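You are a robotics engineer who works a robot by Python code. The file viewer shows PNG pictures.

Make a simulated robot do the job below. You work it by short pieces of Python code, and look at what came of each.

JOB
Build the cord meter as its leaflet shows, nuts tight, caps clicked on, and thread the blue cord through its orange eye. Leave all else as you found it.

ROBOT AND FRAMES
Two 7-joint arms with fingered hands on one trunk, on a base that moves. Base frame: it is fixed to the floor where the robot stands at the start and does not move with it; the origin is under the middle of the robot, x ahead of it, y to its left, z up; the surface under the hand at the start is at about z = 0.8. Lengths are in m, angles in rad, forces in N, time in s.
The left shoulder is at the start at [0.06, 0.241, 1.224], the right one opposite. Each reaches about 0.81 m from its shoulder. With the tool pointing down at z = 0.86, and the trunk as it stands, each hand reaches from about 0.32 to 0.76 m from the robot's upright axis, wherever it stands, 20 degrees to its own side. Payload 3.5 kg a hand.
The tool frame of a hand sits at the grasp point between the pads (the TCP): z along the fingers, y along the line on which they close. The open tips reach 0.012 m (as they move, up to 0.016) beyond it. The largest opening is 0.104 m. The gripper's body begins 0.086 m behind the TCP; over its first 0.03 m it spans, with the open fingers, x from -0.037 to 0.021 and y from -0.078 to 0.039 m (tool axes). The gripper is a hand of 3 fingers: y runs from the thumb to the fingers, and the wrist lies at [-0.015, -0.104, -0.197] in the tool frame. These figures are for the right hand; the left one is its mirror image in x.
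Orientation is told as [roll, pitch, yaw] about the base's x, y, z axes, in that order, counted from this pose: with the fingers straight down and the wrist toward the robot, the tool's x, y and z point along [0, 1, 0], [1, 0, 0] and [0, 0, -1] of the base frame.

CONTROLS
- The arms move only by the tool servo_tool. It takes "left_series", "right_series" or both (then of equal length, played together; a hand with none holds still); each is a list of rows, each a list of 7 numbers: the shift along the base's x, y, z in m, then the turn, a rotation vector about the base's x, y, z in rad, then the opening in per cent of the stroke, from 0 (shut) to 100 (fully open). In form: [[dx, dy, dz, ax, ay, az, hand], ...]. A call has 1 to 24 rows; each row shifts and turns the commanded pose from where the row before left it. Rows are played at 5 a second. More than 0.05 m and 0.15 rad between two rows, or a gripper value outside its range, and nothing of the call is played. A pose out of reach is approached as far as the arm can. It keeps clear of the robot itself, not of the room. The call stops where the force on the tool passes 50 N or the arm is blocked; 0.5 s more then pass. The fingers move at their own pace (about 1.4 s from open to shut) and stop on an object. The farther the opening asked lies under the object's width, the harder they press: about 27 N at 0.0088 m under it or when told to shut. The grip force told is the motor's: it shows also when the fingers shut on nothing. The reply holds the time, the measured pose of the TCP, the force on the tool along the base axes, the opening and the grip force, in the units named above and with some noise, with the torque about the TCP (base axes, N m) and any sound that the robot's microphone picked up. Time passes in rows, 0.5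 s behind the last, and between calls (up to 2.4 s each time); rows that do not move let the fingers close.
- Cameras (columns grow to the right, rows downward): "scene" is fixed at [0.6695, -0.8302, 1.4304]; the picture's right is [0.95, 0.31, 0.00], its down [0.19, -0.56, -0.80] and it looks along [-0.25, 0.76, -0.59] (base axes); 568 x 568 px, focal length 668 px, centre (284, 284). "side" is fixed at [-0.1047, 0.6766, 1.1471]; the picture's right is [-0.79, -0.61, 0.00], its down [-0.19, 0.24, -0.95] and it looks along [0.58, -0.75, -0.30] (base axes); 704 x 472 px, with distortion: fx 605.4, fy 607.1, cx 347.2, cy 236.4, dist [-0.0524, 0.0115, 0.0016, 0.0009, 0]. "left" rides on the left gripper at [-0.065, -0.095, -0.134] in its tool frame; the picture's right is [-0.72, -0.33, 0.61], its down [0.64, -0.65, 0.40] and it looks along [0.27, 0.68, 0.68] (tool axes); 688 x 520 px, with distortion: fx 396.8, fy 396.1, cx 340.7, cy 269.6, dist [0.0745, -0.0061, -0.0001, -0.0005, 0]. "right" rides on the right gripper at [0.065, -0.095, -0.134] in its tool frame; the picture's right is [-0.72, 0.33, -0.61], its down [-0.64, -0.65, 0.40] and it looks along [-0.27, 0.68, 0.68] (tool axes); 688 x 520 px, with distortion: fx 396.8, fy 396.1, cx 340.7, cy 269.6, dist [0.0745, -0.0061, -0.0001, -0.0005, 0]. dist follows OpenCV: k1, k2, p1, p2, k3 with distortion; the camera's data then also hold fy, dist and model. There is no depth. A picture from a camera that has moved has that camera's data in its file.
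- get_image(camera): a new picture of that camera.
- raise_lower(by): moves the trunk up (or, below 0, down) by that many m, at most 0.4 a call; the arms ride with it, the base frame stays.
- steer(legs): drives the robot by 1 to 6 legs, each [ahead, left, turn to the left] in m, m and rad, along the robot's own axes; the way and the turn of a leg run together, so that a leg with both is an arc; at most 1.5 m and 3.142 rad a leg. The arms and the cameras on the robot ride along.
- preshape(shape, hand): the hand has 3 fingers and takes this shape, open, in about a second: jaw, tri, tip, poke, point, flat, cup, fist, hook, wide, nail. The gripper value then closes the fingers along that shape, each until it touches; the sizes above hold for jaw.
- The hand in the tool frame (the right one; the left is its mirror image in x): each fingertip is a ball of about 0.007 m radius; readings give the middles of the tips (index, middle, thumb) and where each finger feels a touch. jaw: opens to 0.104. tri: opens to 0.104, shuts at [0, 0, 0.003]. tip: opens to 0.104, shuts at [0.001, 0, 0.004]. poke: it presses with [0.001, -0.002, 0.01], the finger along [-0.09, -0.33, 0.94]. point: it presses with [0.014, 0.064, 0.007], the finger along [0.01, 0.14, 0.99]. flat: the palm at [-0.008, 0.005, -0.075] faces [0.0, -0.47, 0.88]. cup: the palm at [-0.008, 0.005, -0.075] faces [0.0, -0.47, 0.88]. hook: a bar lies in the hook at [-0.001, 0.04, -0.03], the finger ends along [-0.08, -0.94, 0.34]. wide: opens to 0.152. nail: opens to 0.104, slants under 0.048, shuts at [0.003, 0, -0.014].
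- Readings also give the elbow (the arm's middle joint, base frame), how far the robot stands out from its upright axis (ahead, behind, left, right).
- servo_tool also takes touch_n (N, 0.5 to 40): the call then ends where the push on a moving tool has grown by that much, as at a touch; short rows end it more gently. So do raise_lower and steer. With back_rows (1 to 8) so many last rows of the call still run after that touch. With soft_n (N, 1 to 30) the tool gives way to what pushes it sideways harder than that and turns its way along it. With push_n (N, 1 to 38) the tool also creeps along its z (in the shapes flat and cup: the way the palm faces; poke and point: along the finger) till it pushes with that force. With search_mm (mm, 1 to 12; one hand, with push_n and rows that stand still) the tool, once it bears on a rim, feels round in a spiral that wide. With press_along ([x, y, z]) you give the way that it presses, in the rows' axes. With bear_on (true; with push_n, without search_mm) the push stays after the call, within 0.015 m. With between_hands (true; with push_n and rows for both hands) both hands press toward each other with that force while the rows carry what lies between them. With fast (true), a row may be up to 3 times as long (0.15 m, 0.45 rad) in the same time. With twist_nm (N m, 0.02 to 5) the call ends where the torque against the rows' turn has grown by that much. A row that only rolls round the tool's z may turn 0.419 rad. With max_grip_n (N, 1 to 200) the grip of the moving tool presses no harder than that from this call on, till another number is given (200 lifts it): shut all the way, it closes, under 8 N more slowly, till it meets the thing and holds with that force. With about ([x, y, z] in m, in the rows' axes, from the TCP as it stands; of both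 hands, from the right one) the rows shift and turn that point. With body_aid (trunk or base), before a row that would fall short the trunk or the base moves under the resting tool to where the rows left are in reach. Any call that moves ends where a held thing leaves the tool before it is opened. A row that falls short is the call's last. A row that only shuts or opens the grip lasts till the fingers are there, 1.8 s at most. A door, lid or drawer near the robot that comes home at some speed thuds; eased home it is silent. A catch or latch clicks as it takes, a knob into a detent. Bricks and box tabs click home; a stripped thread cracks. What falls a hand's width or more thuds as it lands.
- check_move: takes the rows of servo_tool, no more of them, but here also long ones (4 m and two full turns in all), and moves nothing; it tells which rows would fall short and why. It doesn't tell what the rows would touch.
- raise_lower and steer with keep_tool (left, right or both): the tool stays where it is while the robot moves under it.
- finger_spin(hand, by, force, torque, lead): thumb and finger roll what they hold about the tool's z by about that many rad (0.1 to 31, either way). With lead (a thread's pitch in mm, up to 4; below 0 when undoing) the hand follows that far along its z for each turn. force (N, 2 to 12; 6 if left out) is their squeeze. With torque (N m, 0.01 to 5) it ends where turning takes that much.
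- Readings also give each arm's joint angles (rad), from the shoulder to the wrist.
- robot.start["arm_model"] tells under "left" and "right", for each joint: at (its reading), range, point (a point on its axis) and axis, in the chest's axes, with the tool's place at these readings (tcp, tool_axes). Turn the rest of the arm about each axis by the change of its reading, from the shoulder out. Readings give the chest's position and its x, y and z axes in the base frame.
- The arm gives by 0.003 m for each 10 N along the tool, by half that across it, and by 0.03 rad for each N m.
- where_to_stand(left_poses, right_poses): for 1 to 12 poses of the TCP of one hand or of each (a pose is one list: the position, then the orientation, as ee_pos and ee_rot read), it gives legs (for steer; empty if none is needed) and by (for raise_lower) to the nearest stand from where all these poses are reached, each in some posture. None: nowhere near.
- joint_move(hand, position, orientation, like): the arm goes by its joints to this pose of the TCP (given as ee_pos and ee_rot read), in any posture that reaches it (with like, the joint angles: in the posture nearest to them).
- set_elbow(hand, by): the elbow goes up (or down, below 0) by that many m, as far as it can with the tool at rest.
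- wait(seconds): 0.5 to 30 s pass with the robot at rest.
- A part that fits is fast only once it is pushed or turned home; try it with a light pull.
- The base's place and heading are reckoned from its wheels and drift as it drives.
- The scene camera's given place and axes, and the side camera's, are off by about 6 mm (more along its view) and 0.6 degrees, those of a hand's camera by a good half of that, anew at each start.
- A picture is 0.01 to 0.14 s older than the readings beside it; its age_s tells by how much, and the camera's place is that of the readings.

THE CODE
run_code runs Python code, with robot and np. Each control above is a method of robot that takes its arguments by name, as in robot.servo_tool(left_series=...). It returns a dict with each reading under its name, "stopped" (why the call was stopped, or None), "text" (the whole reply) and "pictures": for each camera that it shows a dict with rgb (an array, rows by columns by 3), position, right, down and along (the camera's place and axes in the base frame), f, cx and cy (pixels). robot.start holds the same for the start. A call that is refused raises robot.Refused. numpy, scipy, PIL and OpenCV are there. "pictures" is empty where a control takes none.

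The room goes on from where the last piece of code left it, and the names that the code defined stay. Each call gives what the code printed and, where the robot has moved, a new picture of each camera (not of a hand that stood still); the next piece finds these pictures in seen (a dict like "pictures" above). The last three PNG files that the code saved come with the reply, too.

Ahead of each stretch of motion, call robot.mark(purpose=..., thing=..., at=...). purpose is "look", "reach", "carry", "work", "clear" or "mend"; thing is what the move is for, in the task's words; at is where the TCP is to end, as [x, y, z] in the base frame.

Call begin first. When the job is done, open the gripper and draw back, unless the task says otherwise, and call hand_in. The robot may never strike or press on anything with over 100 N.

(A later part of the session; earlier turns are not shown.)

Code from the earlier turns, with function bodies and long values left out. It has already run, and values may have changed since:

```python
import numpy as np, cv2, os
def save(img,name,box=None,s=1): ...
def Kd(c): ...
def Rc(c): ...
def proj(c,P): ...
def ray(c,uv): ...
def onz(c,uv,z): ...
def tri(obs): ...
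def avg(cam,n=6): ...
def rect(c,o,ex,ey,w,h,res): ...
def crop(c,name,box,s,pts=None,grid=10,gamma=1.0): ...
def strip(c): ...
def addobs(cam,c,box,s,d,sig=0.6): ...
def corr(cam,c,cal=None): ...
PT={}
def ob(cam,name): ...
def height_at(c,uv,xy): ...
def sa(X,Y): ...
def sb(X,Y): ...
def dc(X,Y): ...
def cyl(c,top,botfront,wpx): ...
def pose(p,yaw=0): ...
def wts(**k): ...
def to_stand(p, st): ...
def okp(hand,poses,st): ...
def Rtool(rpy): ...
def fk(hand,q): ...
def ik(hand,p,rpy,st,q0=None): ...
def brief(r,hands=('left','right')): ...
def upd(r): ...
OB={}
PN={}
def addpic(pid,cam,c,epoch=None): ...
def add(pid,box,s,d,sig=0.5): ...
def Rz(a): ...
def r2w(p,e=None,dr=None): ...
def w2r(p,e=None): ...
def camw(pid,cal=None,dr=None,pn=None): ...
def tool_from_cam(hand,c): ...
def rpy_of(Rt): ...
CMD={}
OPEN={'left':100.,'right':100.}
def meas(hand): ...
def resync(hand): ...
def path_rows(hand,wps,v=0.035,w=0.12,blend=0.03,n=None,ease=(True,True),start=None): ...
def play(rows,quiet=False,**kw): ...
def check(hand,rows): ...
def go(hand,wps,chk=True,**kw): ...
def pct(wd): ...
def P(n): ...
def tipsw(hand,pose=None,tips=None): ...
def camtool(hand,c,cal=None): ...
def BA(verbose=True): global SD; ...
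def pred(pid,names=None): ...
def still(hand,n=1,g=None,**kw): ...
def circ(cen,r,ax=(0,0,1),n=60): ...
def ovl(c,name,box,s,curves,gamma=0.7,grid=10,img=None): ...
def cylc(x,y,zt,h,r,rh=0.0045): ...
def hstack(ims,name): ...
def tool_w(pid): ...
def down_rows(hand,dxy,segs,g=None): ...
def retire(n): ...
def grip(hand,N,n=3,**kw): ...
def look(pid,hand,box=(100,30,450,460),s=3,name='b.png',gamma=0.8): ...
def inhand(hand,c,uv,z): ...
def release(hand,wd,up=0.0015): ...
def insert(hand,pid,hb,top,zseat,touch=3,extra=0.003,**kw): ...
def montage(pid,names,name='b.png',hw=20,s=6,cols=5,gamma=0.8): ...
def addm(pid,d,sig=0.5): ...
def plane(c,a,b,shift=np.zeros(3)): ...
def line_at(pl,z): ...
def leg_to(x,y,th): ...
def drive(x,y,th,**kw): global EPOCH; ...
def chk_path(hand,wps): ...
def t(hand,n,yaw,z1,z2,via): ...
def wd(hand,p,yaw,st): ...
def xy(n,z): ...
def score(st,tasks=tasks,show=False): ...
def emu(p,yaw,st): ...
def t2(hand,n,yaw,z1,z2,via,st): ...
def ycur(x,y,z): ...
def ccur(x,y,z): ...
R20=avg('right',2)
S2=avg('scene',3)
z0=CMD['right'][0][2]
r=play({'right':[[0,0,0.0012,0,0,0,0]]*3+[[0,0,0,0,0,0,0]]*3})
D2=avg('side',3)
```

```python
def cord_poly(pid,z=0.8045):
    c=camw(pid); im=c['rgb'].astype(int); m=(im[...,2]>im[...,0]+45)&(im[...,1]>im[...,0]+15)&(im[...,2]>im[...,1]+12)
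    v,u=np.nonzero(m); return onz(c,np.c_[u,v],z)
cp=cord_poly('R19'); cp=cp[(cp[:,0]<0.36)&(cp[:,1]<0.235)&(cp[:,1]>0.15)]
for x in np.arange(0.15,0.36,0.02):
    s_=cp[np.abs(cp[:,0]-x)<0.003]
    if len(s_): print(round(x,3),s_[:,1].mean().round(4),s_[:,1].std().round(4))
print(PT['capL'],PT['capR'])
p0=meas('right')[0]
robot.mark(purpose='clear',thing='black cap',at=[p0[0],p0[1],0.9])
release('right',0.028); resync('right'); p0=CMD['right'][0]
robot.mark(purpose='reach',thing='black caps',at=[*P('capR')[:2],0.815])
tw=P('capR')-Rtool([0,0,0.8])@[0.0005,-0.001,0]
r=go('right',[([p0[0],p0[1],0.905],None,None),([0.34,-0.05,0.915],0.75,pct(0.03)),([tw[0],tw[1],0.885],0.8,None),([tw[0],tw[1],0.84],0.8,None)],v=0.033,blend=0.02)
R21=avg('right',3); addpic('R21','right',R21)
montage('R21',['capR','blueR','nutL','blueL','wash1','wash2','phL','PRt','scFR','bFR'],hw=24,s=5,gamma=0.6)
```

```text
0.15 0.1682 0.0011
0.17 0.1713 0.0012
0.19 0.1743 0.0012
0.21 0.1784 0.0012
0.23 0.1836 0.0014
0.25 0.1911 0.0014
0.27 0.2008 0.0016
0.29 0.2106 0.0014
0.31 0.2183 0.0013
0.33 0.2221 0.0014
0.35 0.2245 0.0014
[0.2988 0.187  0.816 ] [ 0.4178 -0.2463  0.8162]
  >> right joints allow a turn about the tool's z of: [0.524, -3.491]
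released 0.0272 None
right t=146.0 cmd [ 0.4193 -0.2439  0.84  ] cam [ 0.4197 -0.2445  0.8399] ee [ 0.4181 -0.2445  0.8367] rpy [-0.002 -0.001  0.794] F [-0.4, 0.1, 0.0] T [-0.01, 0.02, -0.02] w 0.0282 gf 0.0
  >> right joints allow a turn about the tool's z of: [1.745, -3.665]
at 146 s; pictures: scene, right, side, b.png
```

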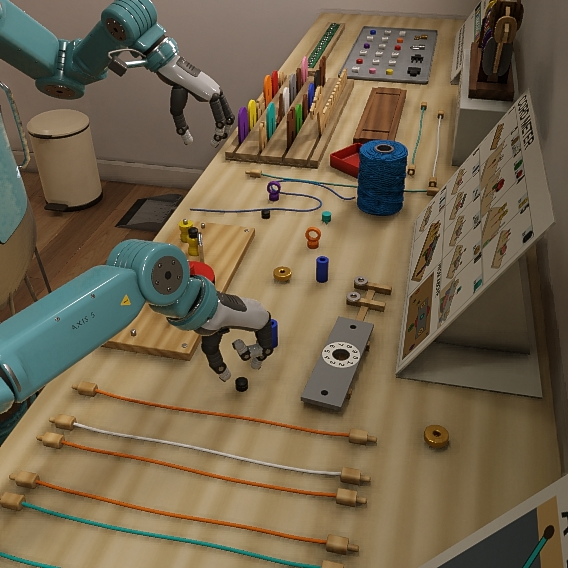

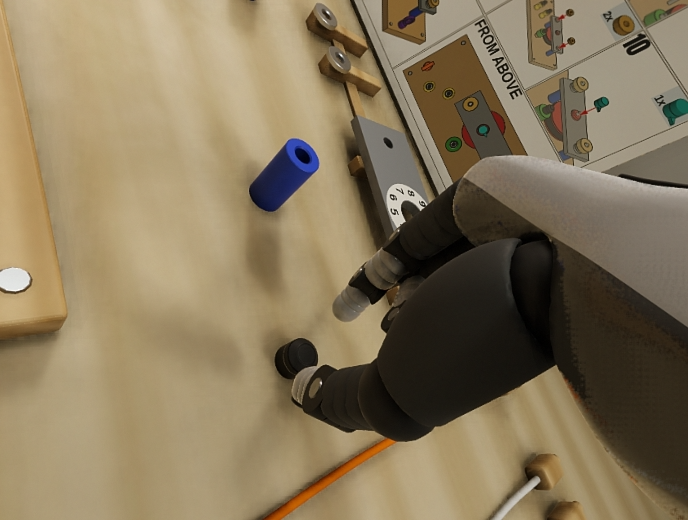

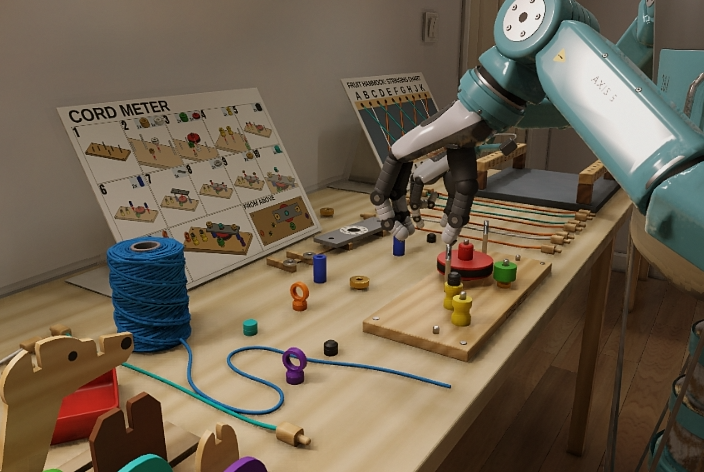

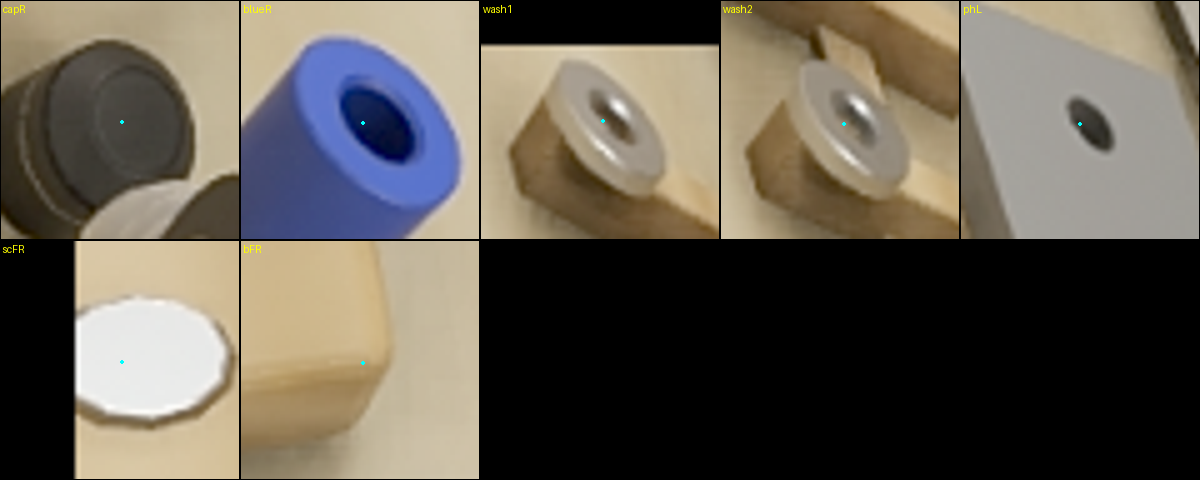

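```python
addm('R21',dict(capR=(135,117),blueR=(379,121),wash1=(611,118),wash2=(855,118),phL=(1091,124),scFR=(145,358)))
BA(False); pw,Rw=tool_w('R21'); print(PN['R21'],pw,PT['capR'])
tgt=PT['capR']-Rw@[0.0007,-0.001,0]; tgt[2]=PT['capR'][2]-0.0012; d=tgt-pw; print(d); ZC=tgt[2]-PT['capR'][2]
p0=CMD['right'][0]
r=go('right',[(p0+[d[0],d[1],-0.008],None,None),(p0+d,None,None)],v=0.008,blend=0.004)
r=grip('right',14,5)
R22=avg('right',2); crop(R22,'c.png',(280,290,390,400),6,gamma=0.5)
if r['right_width']>0.011:
    retire('capR')
    p0=CMD['right'][0]; tg=P('Gt')-Rtool([0,0,1.45])@[0.001,-0.0015,0]
    robot.mark(purpose='carry',thing='black cap to the green roller',at=[tg[0],tg[1],0.864])
    r=go('right',[([p0[0],p0[1],0.86],None,None),([0.33,-0.15,0.912],1.25,None),([tg[0]+0.01,tg[1],0.912],1.45,None),([tg[0],tg[1],0.886],None,None)],v=0.03,blend=0.018)
    if r:
        print(r['right_fingertips'],r.get('right_touch'),r['right_elbow'],r['right_joint angles'])
        R23=avg('right',3); addpic('R23','right',R23)
        montage('R23',['Gt','Y1t','PLt','PLb','SOt','scFL','scNL','capL','teal','cordend','SPt','scNR'])
        crop(R23,'a.png',(260,290,390,410),8,gamma=0.5)
```

```text
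[-0.0007  0.0001 -0.0009 -0.0004  0.0003  0.0002] [ 0.4183 -0.2465  0.839 ] [ 0.4178 -0.2462  0.8163]
[ 0.0006  0.0004 -0.0239]
right t=147.3 cmd [ 0.42   -0.2435  0.8161] cam [ 0.4182 -0.2439  0.8167] ee [ 0.4197 -0.245   0.8144] rpy [-0.001 -0.     0.794] F [-0.4, -0.7, -0.2] T [-0.01, 0.03, -0.05] w 0.0282 gf 0.0
  >> right joints allow a turn about the tool's z of: [1.92, -3.491]
right t=149.4 cmd [ 0.42   -0.2435  0.8161] cam [ 0.4182 -0.2439  0.8168] ee [ 0.4197 -0.245   0.8144] rpy [-0.001 -0.     0.793] F [-0.5, -0.1, 0.0] T [0.02, -0.03, 0.02] w 0.0122 gf 14.0
  >> right joints allow a turn about the tool's z of: [1.92, -3.491]
[[0.0029, 0.0109, 0.0029], [-0.0076, -0.0029, -0.0573], [-0.0005, -0.0143, 0.0031]] [[0.0022, 0.0065, 0.0043], None, [0.001, -0.01, 0.0034]]
right t=152.7 cmd [ 0.2109 -0.0901  0.886 ] cam [ 0.2104 -0.0909  0.8835] ee [ 0.2118 -0.0906  0.8826] rpy [-0.004 -0.003  1.449] F [0.0, -0.7, -0.5] T [-0.02, -0.01, 0.04] w 0.0123 gf 14.4
  >> right joints allow a turn about the tool's z of: [0.349, -4.014]
[[0.0009, 0.0103, 0.0037], [-0.0082, -0.0031, -0.0586], [0.0017, -0.0149, 0.0037]] [[0.0013, 0.0061, 0.0045], None, [0.0004, -0.0097, 0.0034]] [0.2519, -0.456, 0.9805] [0.517, 0.524, -0.99, 2.34, 0.49, -1.4, 0.309]
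at 153 s; pictures: scene, right, side, c.png, b.png, a.png
```

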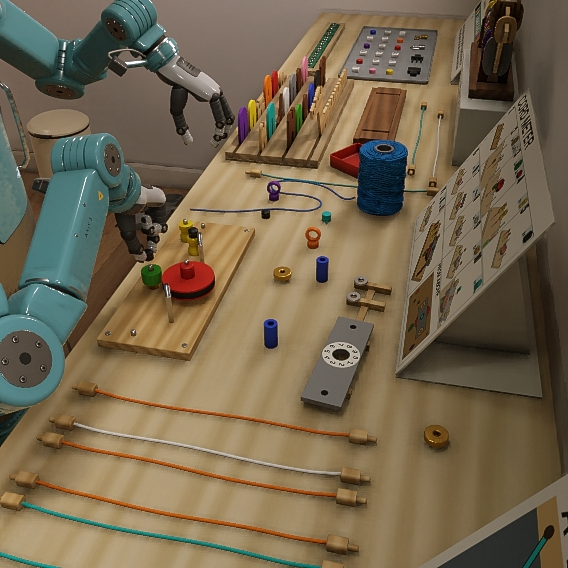

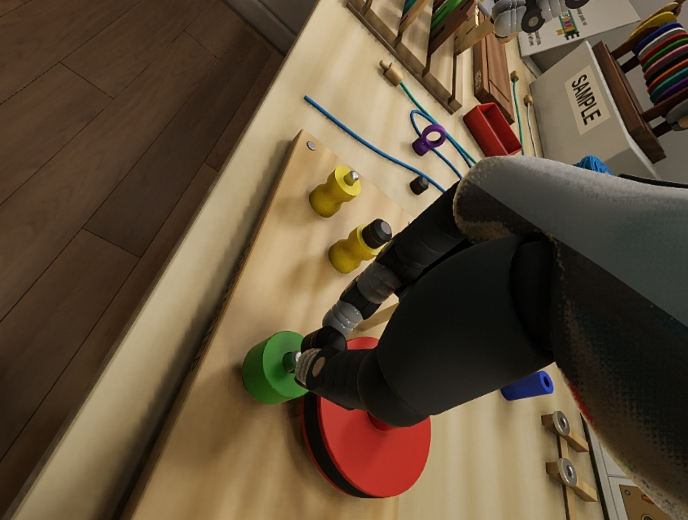

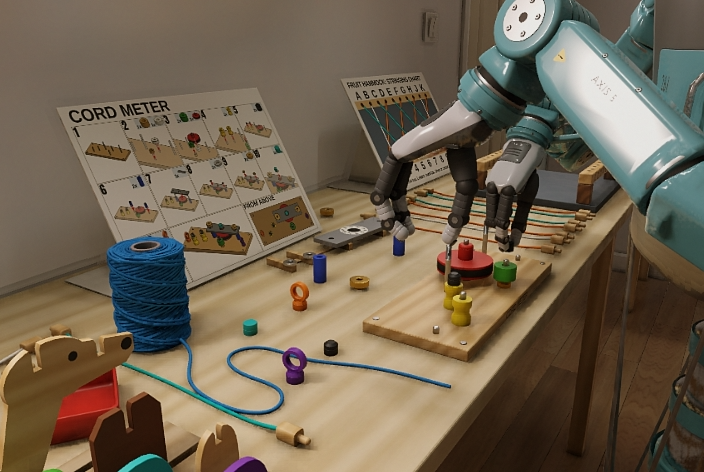

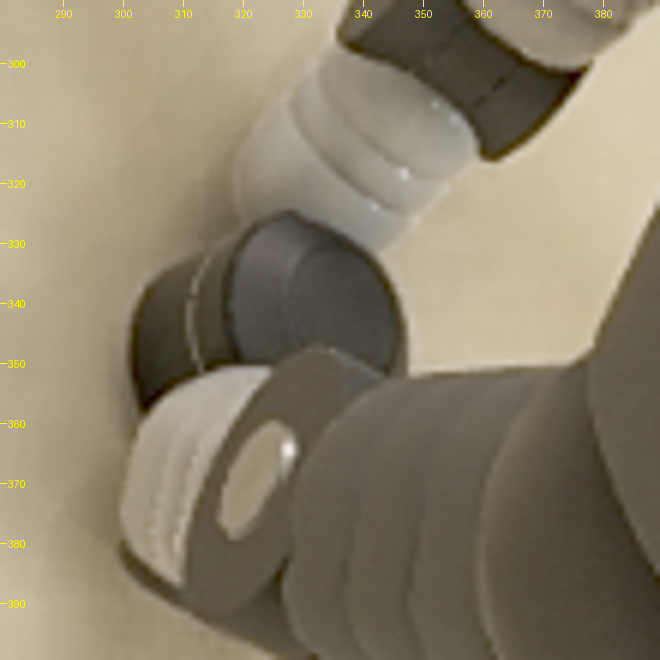

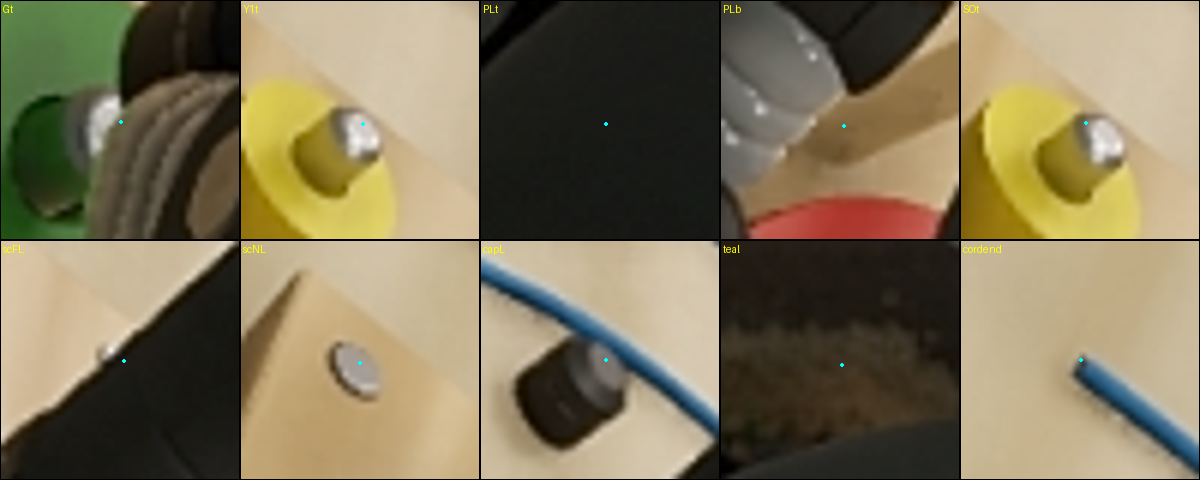

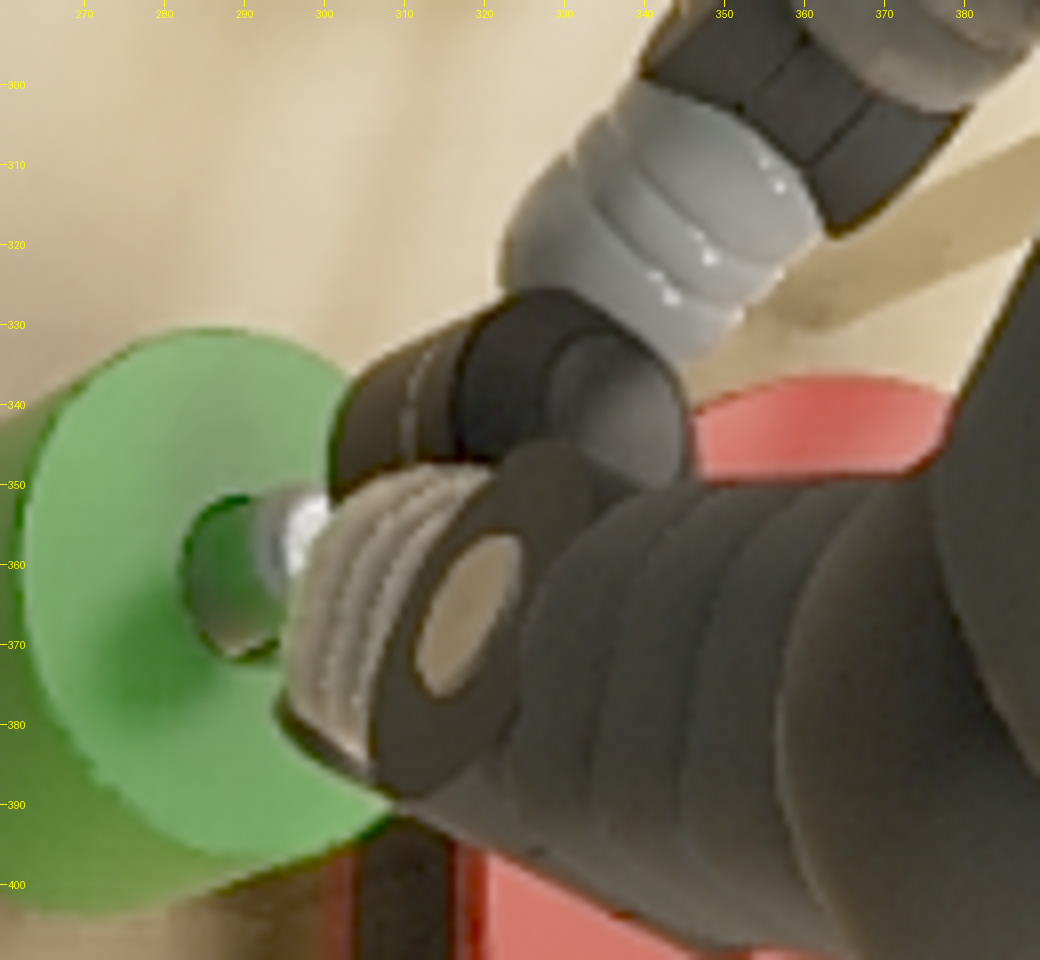

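```python
addm('R23',dict(Gt=(114,129),Y1t=(359,133),scNL=(356,369),capL=(603,364),cordend=(1079,366)))
BA(False); pw,Rw=tool_w('R23'); print(PN['R23'],pw,rpy_of(Rw))
ht=inhand('right',R23,(336.3,342.3),ZC); print(ht, 'pin in tool',Rw.T@(PT['Gt']-pw))
x,y,z=PT['Gt']
hstack([ovl(camtool('right',R23),None,(290,315,355,365),10,ccur(*ht),gamma=0.5),ovl(camw('R23'),None,(258,325,328,400),8,[circ([x,y,z],0.0022),circ([x,y,z-0.007],0.0035),circ([x,y,z-0.007],0.016)],gamma=0.7)],'a.png')
montage('R23',['wash1','wash2','blueL'])
```

```text
[-0.      0.0003  0.0007  0.0001 -0.      0.0002] [ 0.2098 -0.0924  0.8842] [-0.0041 -0.0034  1.4488]
[ 0.0003 -0.0021 -0.0012] pin in tool [ 0.0006 -0.0011  0.0272]
at 153 s; pictures: a.png, b.png
```

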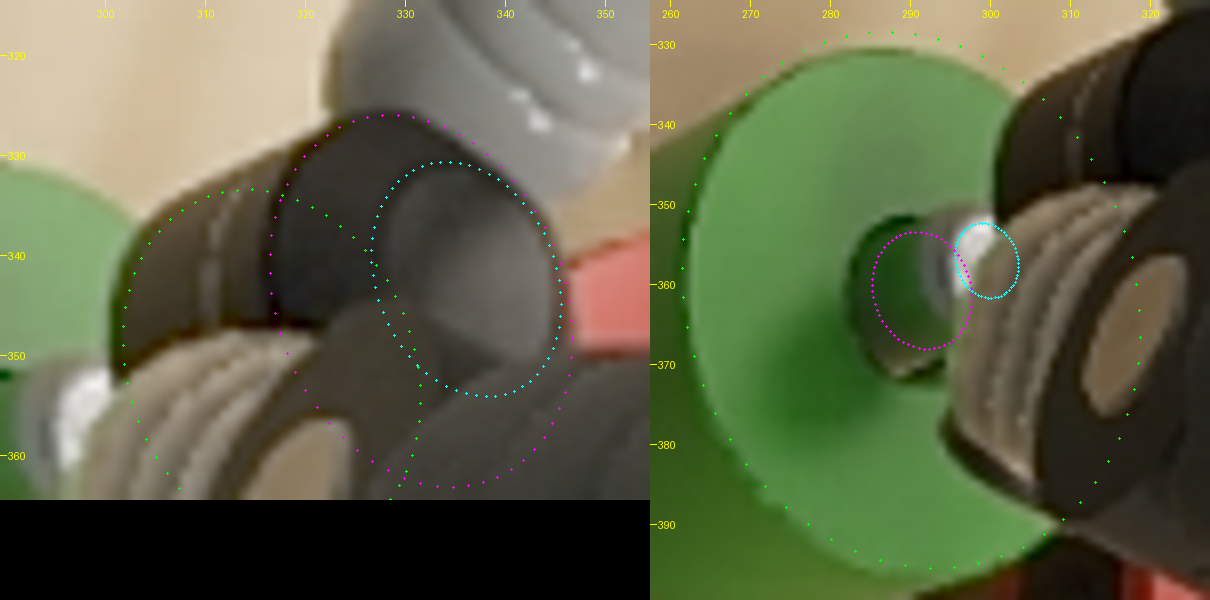

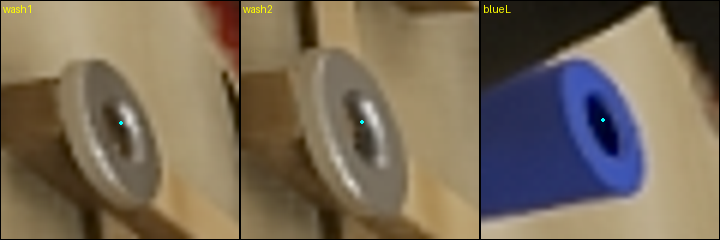

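```python
addm('R23',dict(wash1=(120,131),wash2=(362,129),blueL=(604,127)))
BA(False); pw,Rw=tool_w('R23')
def set_cap(hand,pid,hb,top,touch=4,depth=0.009):
    pw,Rw=tool_w(pid); b=pw+Rw@hb; d=np.array(top)-b; gap=-d[2]; print('shift',d)
    z0=meas(hand)[0][2]; zc=CMD[hand][0][2]
    r=play({hand:down_rows(hand,d,[(gap-0.003,0.004),(depth+0.003,0.001)])},touch_n=touch)
    past=(pw[2]-(CMD[hand][0][2]+r[hand+'_ee_pos'][2]+0.001*(1 if hand=='right' else -1))/2)-gap
    print('past pin top',past,r[hand+'_fingertips'],r.get(hand+'_touch')); return r,past
def press(hand,F=12,g=15,n=5):
    z0=CMD[hand][0][2]; r=still(hand,n,push_n=F,max_grip_n=g); print('sank',z0-CMD[hand][0][2],r[hand+'_fingertips'],r.get(hand+'_touch'),'heard',r.get('heard')); return r
def pull(hand,F=12):
    up=(F+2.7)/1700.; r=play({hand:[[0,0,up/6,0,0,0,0]]*6+[[0,0,0,0,0,0,0]]*3},max_grip_n=10); return r
r,past=set_cap('right','R23',np.array([0.0004,-0.0018,ZC+0.014]),PT['Gt'])
if past>0.0035:
    r=press('right')
    if r.get('heard'): r=pull('right')
R20=avg('right',2);S2=avg('scene',3);D2=avg('side',3); hstack([crop(R20,None,(270,300,370,400),5,gamma=0.5),crop(S2,None,(125,240,175,290),9,gamma=0.7),crop(D2,None,(480,235,535,290),8,gamma=0.7)],'a.png')
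```

```text
shift [-0.0003  0.0003 -0.0139]
right t=155.9 cmd [ 0.2106 -0.0897  0.8631] cam [ 0.2103 -0.0901  0.864 ] ee [ 0.2097 -0.0893  0.8622] rpy [-0.003 -0.008  1.451] F [-0.4, -0.4, 4.7] T [-0.01, 0.04, -0.01] w 0.0122 gf 14.0
  >> right joints allow a turn about the tool's z of: [0.698, -4.014]
past pin top 0.006905631763224118 [[0.0006, 0.0104, 0.0042], [-0.0082, -0.0031, -0.0586], [0.001, -0.0152, 0.0035]] [[0.0003, 0.0071, 0.0042], None, [-0.0006, -0.0102, 0.0029]]
right t=157.0 cmd [ 0.2106 -0.0897  0.8631] cam [ 0.2094 -0.0894  0.8619] ee [ 0.2104 -0.0896  0.8601] rpy [-0.004 -0.01   1.452] F [-2.9, -3.3, 11.1] T [-0.03, 0.02, -0.02] w 0.0124 gf 14.5
  >> right joints allow a turn about the tool's z of: [0.698, -4.014] | heard: snap
sank 0.0012678769054766947 [[0.0015, 0.0099, 0.0038], [-0.0082, -0.0031, -0.0586], [0.0006, -0.0149, 0.0019]] [[0.0003, 0.0058, 0.004], None, [-0.0015, -0.0097, 0.0023]] heard snap
right t=158.9 cmd [ 0.2094 -0.0894  0.8705] cam [ 0.2101 -0.0893  0.8649] ee [ 0.2097 -0.0882  0.8616] rpy [-0.003 -0.007  1.45 ] F [-0.7, 0.9, -2.2] T [0.02, 0.0, -0.04] w 0.0111 gf 10.6
  >> right joints allow a turn about the tool's z of: [0.698, -4.014]
at 159 s; pictures: scene, right, side, a.png
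```

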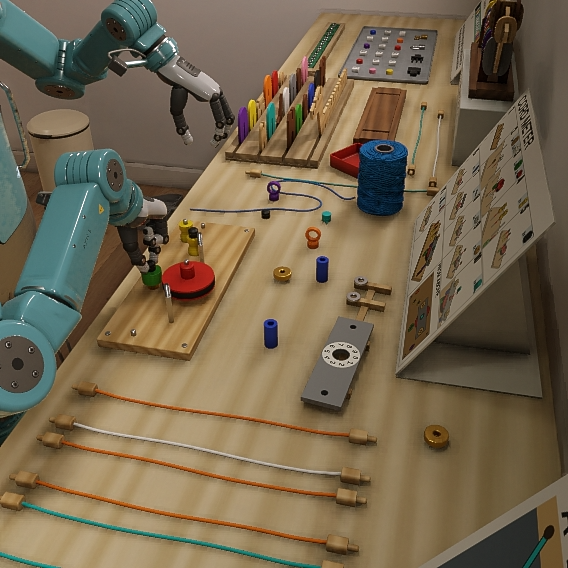

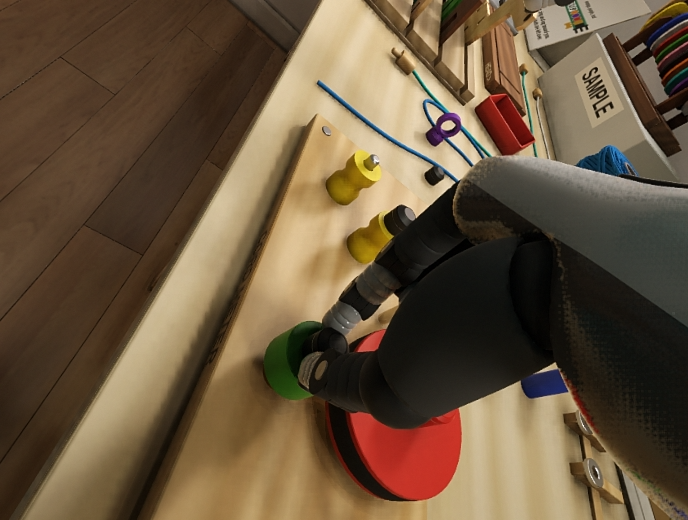

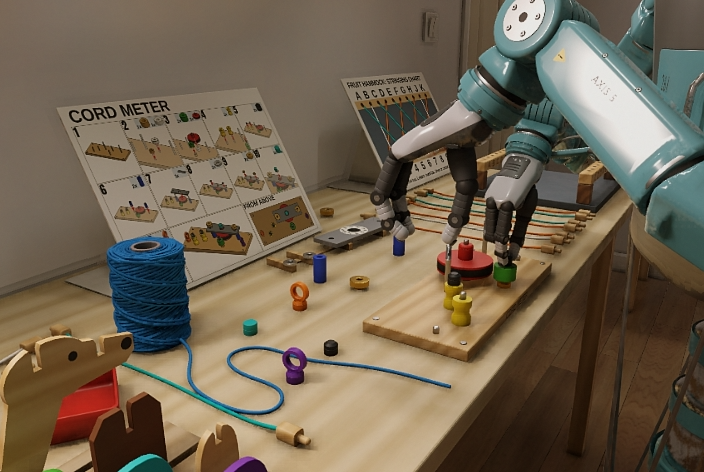

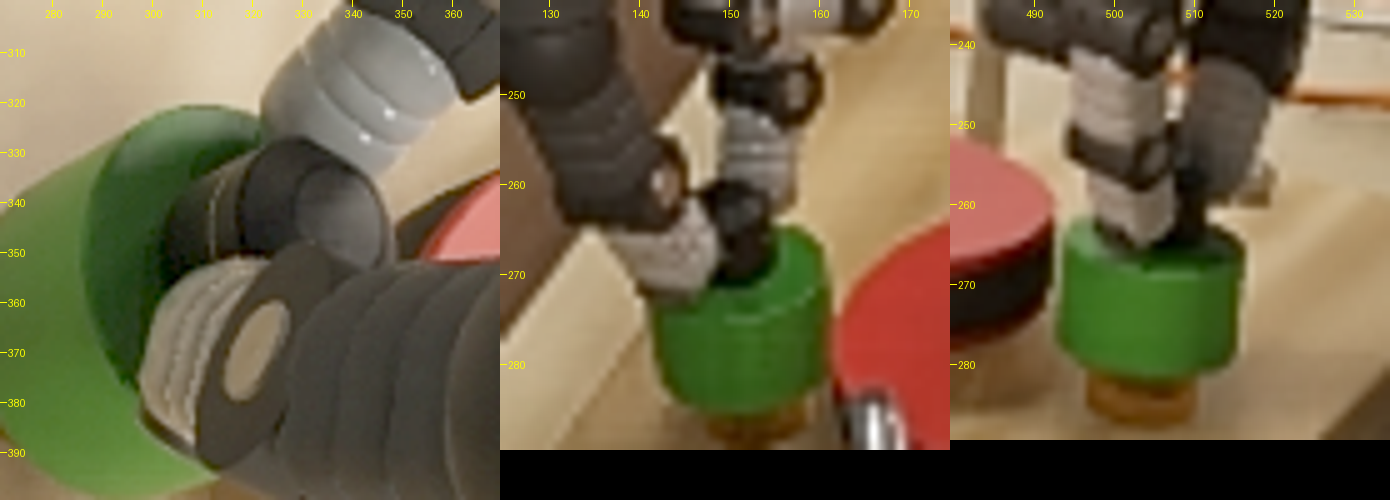

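```python
p0=meas('right')[0]
robot.mark(purpose='clear',thing='black cap',at=[0.42,-0.15,0.92])
release('right',0.028); resync('right'); p0=CMD['right'][0]
robot.mark(purpose='reach',thing='black cap',at=[*P('capL')[:2],0.815])
r=upd(robot.preshape(shape='tip',hand='left')); OPEN['left']=100.; print(r['time'])
tw=P('capL')-Rtool([0,0,0.2])@[-0.0007,-0.001,0]
rr=path_rows('right',[([p0[0],p0[1],0.912],None,None),([0.42,-0.15,0.915],0.3,pct(0.06))],v=0.03,blend=0.02)
rl=path_rows('left',[([tw[0]-0.01,tw[1],0.89],0.2,pct(0.03)),([tw[0],tw[1],0.84],0.2,None)],v=0.02,blend=0.025)
print(check('right',rr),check('left',rl))
r=play({'right':rr,'left':rl}); print(r['left_fingertips'])
L10=avg('left',3); addpic('L10','left',L10)
montage('L10',['capL','teal','scFL','bFL','nutL','blueL','wash1','wash2','SOt'],hw=24,s=5,gamma=0.6)
crop(L10,'a.png',(300,270,440,410),7,proj(camtool('left',L10),r['left_fingertips']),gamma=0.6)
```

```text
>> right joints allow a turn about the tool's z of: [0.698, -4.014]
released 0.0297 None
161.8
every row is in reach every row is in reach
right t=165.8 cmd [ 0.42  -0.15   0.915] cam [ 0.4221 -0.1509  0.914 ] ee [ 0.4204 -0.1509  0.9144] rpy [0.004 0.007 0.297] F [-0.1, -0.9, 0.7] T [0.02, 0.01, 0.0] w 0.0580 gf 0.1
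left t=165.8 cmd [0.3    0.1896 0.84  ] cam [0.2994 0.189  0.8405] ee [0.3002 0.1896 0.8414] rpy [0.003 0.002 0.197] F [0.5, -0.7, -0.2] T [0.0, -0.01, -0.01] w 0.0287 gf 0.1
  >> left joints allow a turn about the tool's z of: [1.92, -2.618] | right joints allow a turn about the tool's z of: [0.873, -4.014]
[[0.0004, 0.0227, 0.0038], [0.0098, -0.004, -0.0464], [0.0004, -0.0228, 0.0034]]
at 166 s; pictures: scene, right, left, side, b.png, a.png
```

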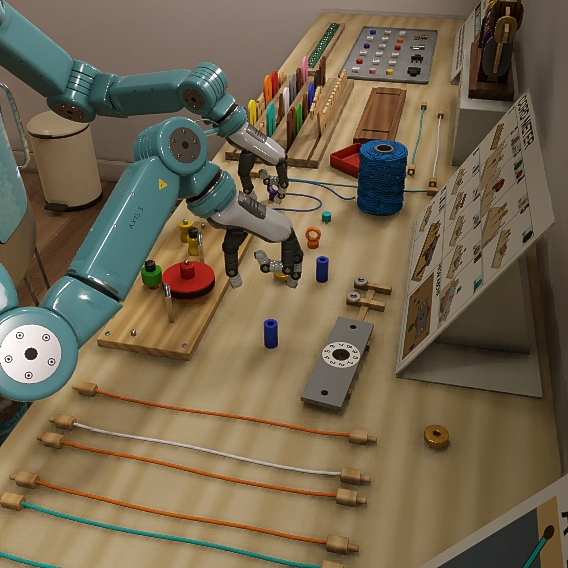

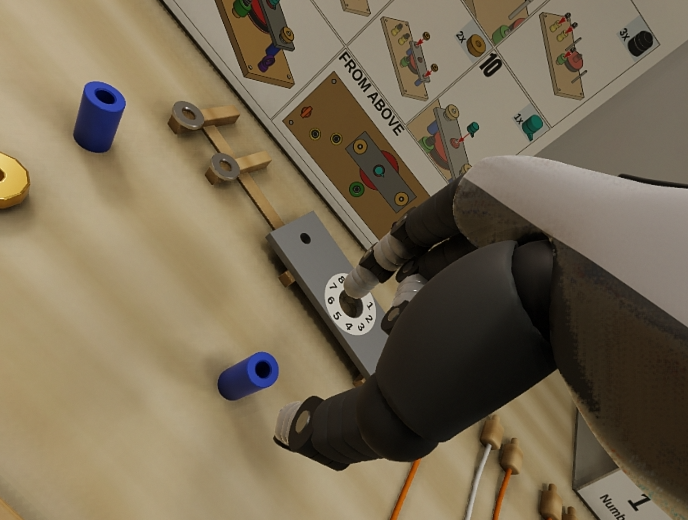

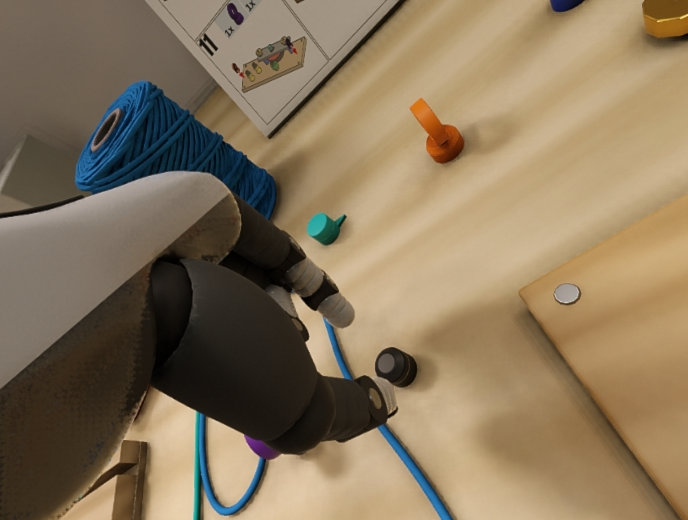

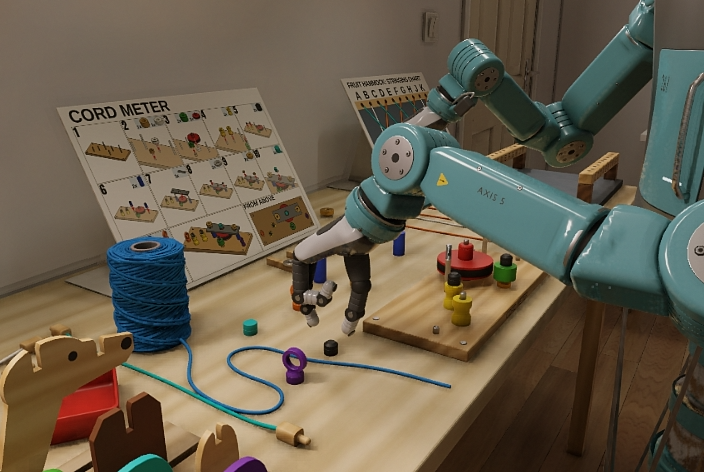

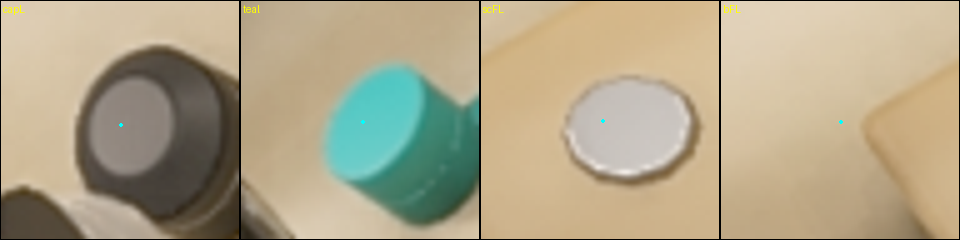

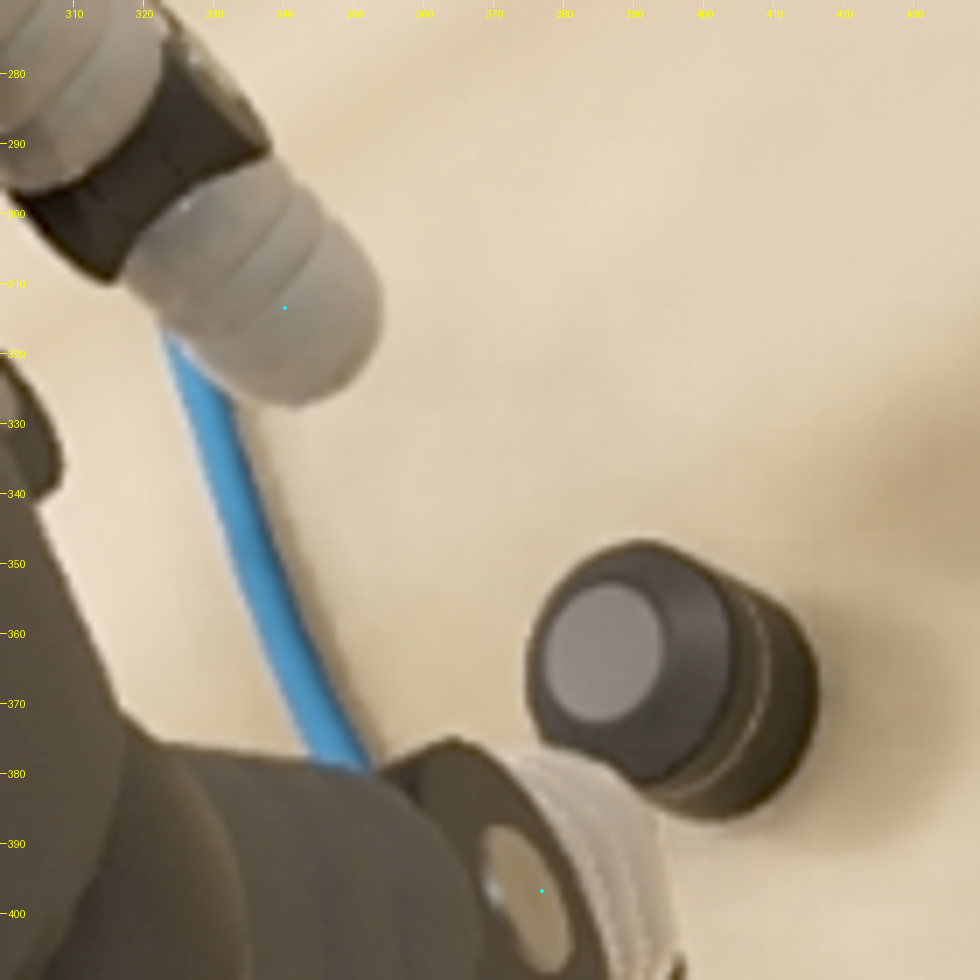

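```python
addm('L10',dict(capL=(132,126),teal=(374,122),scFL=(627,127),bFL=(862,121)))
BA(False); pw,Rw=tool_w('L10'); print(PN['L10'],pw,PT['capL'])
tgt=PT['capL']-Rw@[-0.0003,-0.001,0]; tgt[2]=PT['capL'][2]-0.001; d=tgt-pw; print(d); ZC=tgt[2]-PT['capL'][2]
p0=CMD['left'][0]
r=go('left',[(p0+[d[0],d[1],-0.008],None,None),(p0+d,None,None)],v=0.008,blend=0.004)
r=grip('left',14,5)
L11=avg('left',2); crop(L11,'c.png',(300,290,410,400),6,gamma=0.5)
if r['left_width']>0.0105:
    retire('capL')
    p0=CMD['left'][0]; tg=P('Y1t')-Rtool([0,0,0.0])@[-0.0005,-0.0015,0]
    robot.mark(purpose='carry',thing='black cap to the outer yellow roller',at=[tg[0],tg[1],0.864])
    r=go('left',[([p0[0],p0[1],0.865],None,None),([tg[0]+0.01,tg[1]+0.03,0.90],0.0,None),([tg[0],tg[1],0.886],None,None)],v=0.028,blend=0.018)
    if r:
        print(r['left_fingertips'],r.get('left_touch'),r['left_elbow'],r['left_joint angles'])
        L12=avg('left',3); addpic('L12','left',L12)
        montage('L12',['Y1t','PLt','PLb','SOt','scNL','nutL','blueL','wash1','wash2','PRt'])
        crop(L12,'a.png',(310,290,440,410),8,gamma=0.5)
```

```text
[ 0.0006  0.0009  0.0003  0.0001 -0.0002  0.0004] [0.2997 0.1881 0.8408] [0.2988 0.1869 0.816 ]
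[ 0.0001 -0.0008 -0.0258]
left t=167.5 cmd [0.3    0.1889 0.8142] cam [0.2994 0.1891 0.8147] ee [0.2993 0.1889 0.8159] rpy [0.002 0.002 0.197] F [0.7, 0.2, -0.3] T [0.03, -0.04, 0.03] w 0.0287 gf 0.0
  >> left joints allow a turn about the tool's z of: [1.745, -2.443]
left t=169.4 cmd [0.3    0.1889 0.8142] cam [0.2999 0.1891 0.8148] ee [0.2998 0.1888 0.816 ] rpy [0.002 0.002 0.197] F [0.1, 0.7, -0.3] T [-0.05, -0.02, -0.02] w 0.0121 gf 14.3
  >> left joints allow a turn about the tool's z of: [1.745, -2.443]
[[0.0, 0.0124, 0.0042], [0.0094, -0.0024, -0.0559], [-0.0002, -0.014, 0.003]] [[0.0004, 0.0086, 0.0038], None, [-0.0016, -0.009, 0.0023]]
left t=171.7 cmd [0.2042 0.0514 0.886 ] cam [0.2034 0.0511 0.8859] ee [0.2034 0.0516 0.8878] rpy [ 0.004 -0.003  0.003] F [-0.3, 1.3, 0.0] T [-0.01, 0.01, -0.02] w 0.0121 gf 14.2
  >> left joints allow a turn about the tool's z of: [4.014, -1.047]
[[0.0, 0.0124, 0.0042], [0.0091, -0.0023, -0.06], [-0.0002, -0.014, 0.003]] [[0.0007, 0.0078, 0.0041], None, [-0.0014, -0.0086, 0.003]] [-0.1233, 0.1956, 0.9727] [0.421, 0.546, -0.766, 2.32, 0.344, -1.499, 0.524]
at 172 s; pictures: scene, left, side, c.png, b.png, a.png
```

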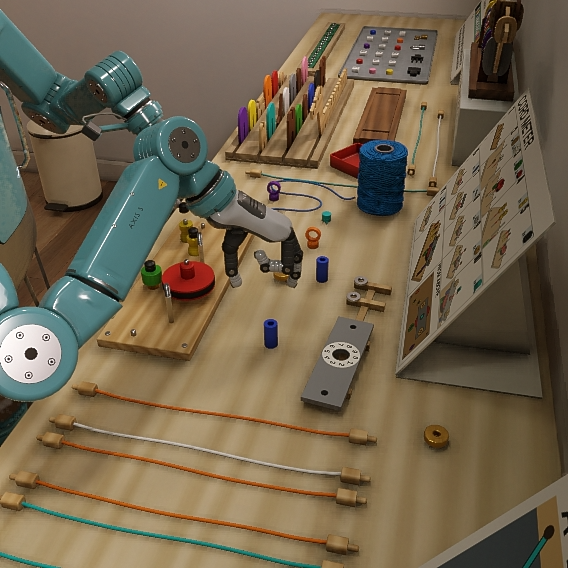

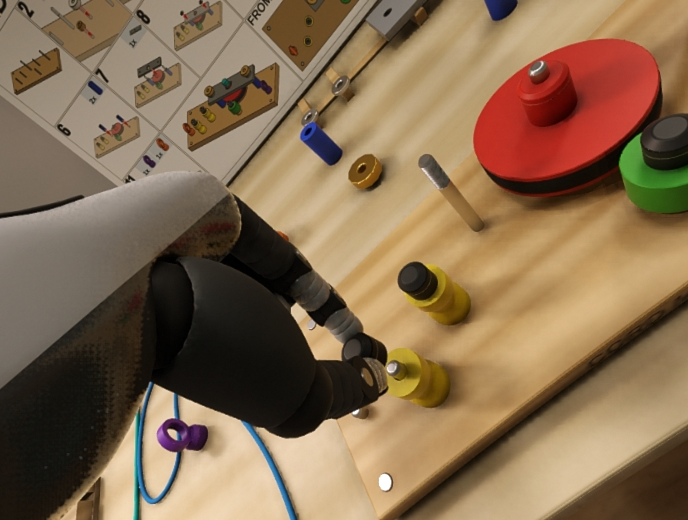

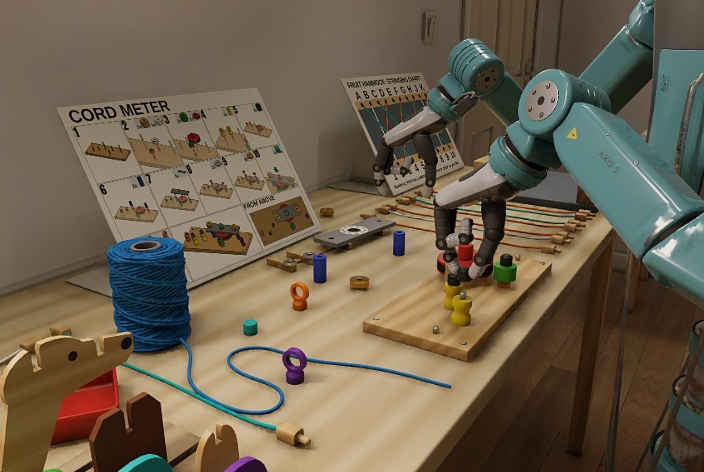

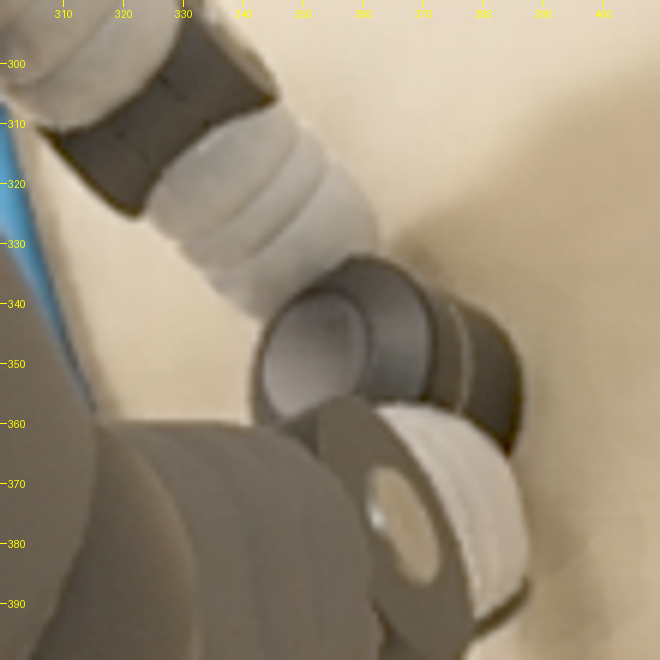

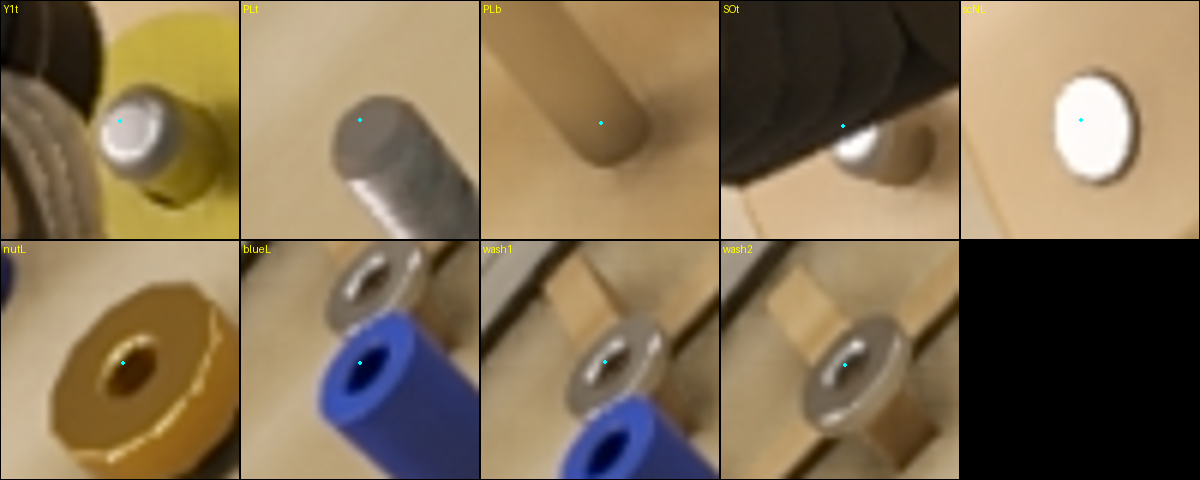

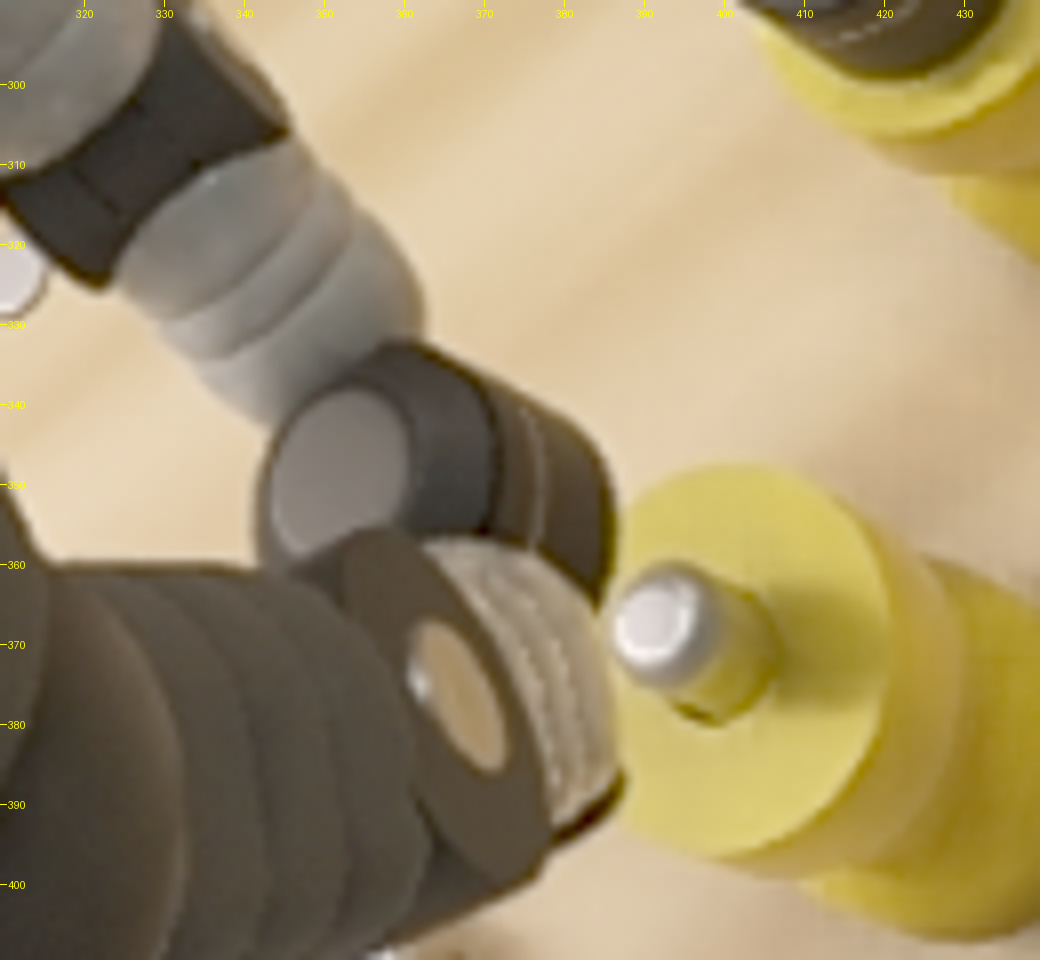

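```python
addm('L12',dict(Y1t=(128,130),PLt=(368,130),PLb=(612,130),scNL=(1093,128),nutL=(127,367),blueL=(367,369),wash1=(609,365),wash2=(849,368)))
OB[('L12','hub')]=(np.array([536.3,68.3]),1.0)
BA(False); pw,Rw=tool_w('L12'); print(PN['L12'],pw)
ht=inhand('left',L12,(341/8+309.5,472/8+289.5),ZC); print(ht,'pin in tool',Rw.T@(PT['Y1t']-pw))
r,past=set_cap('left','L12',ht+[0,0,0.014],PT['Y1t'])
if past>0.0035:
    r=press('left')
    if r.get('heard'): r=pull('left')
L13=avg('left',2);D2=avg('side',3); hstack([crop(L13,None,(320,300,420,400),5,gamma=0.5),crop(D2,None,(435,265,490,320),9,gamma=0.7)],'a.png')
```

```text
[ 0.0006  0.0001  0.0006  0.0003 -0.     -0.    ] [0.2037 0.0495 0.8865]
[-0.0002 -0.0005 -0.001 ] pin in tool [-0.0004 -0.0014  0.0299]
shift [-0.0009 -0.0001 -0.0169]
left t=175.6 cmd [0.2033 0.0513 0.8601] cam [0.2021 0.0506 0.8636] ee [0.2028 0.0523 0.8649] rpy [ 0.001 -0.002  0.004] F [0.4, -0.3, 2.0] T [0.01, 0.0, 0.01] w 0.0121 gf 14.0
STOPPED: stopped in row 16 (left hand): the force on the tool changed by as much as was asked; the commanded pose now lies on the row's line, as far along as the tool got
  >> left joints allow a turn about the tool's z of: [4.014, -1.222] | stopped in row 16 (left hand): the force on the tool changed by as much as was asked; the commanded pose now lies on the row's line, as far along as the tool got
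past pin top 0.0059170758644351285 [[0.0, 0.0124, 0.0042], [0.0091, -0.0023, -0.06], [-0.0002, -0.014, 0.003]] [[0.0006, 0.0078, 0.0038], None, [-0.0009, -0.0098, 0.0032]]
left t=176.8 cmd [0.2021 0.0506 0.8636] cam [0.2028 0.0514 0.8602] ee [0.2042 0.0515 0.8609] rpy [ 0.002 -0.009  0.003] F [-2.7, 0.8, 12.8] T [-0.02, 0.01, 0.03] w 0.0124 gf 15.5
  >> left joints allow a turn about the tool's z of: [4.014, -1.222] | heard: snap
sank 0.003408454822544371 [[-0.0022, 0.0124, 0.0038], [0.0091, -0.0023, -0.06], [-0.0002, -0.014, 0.003]] [[-0.0004, 0.0072, 0.0037], None, [-0.0005, -0.0092, 0.0023]] heard snap
left t=178.7 cmd [0.2028 0.0514 0.8689] cam [0.2026 0.0512 0.8621] ee [0.203  0.0518 0.8645] rpy [ 0.002 -0.     0.002] F [-0.1, 1.9, -0.7] T [0.0, -0.02, 0.0] w 0.0120 gf 10.1
  >> left joints allow a turn about the tool's z of: [4.014, -1.222]
at 179 s; pictures: scene, left, side, a.png
```

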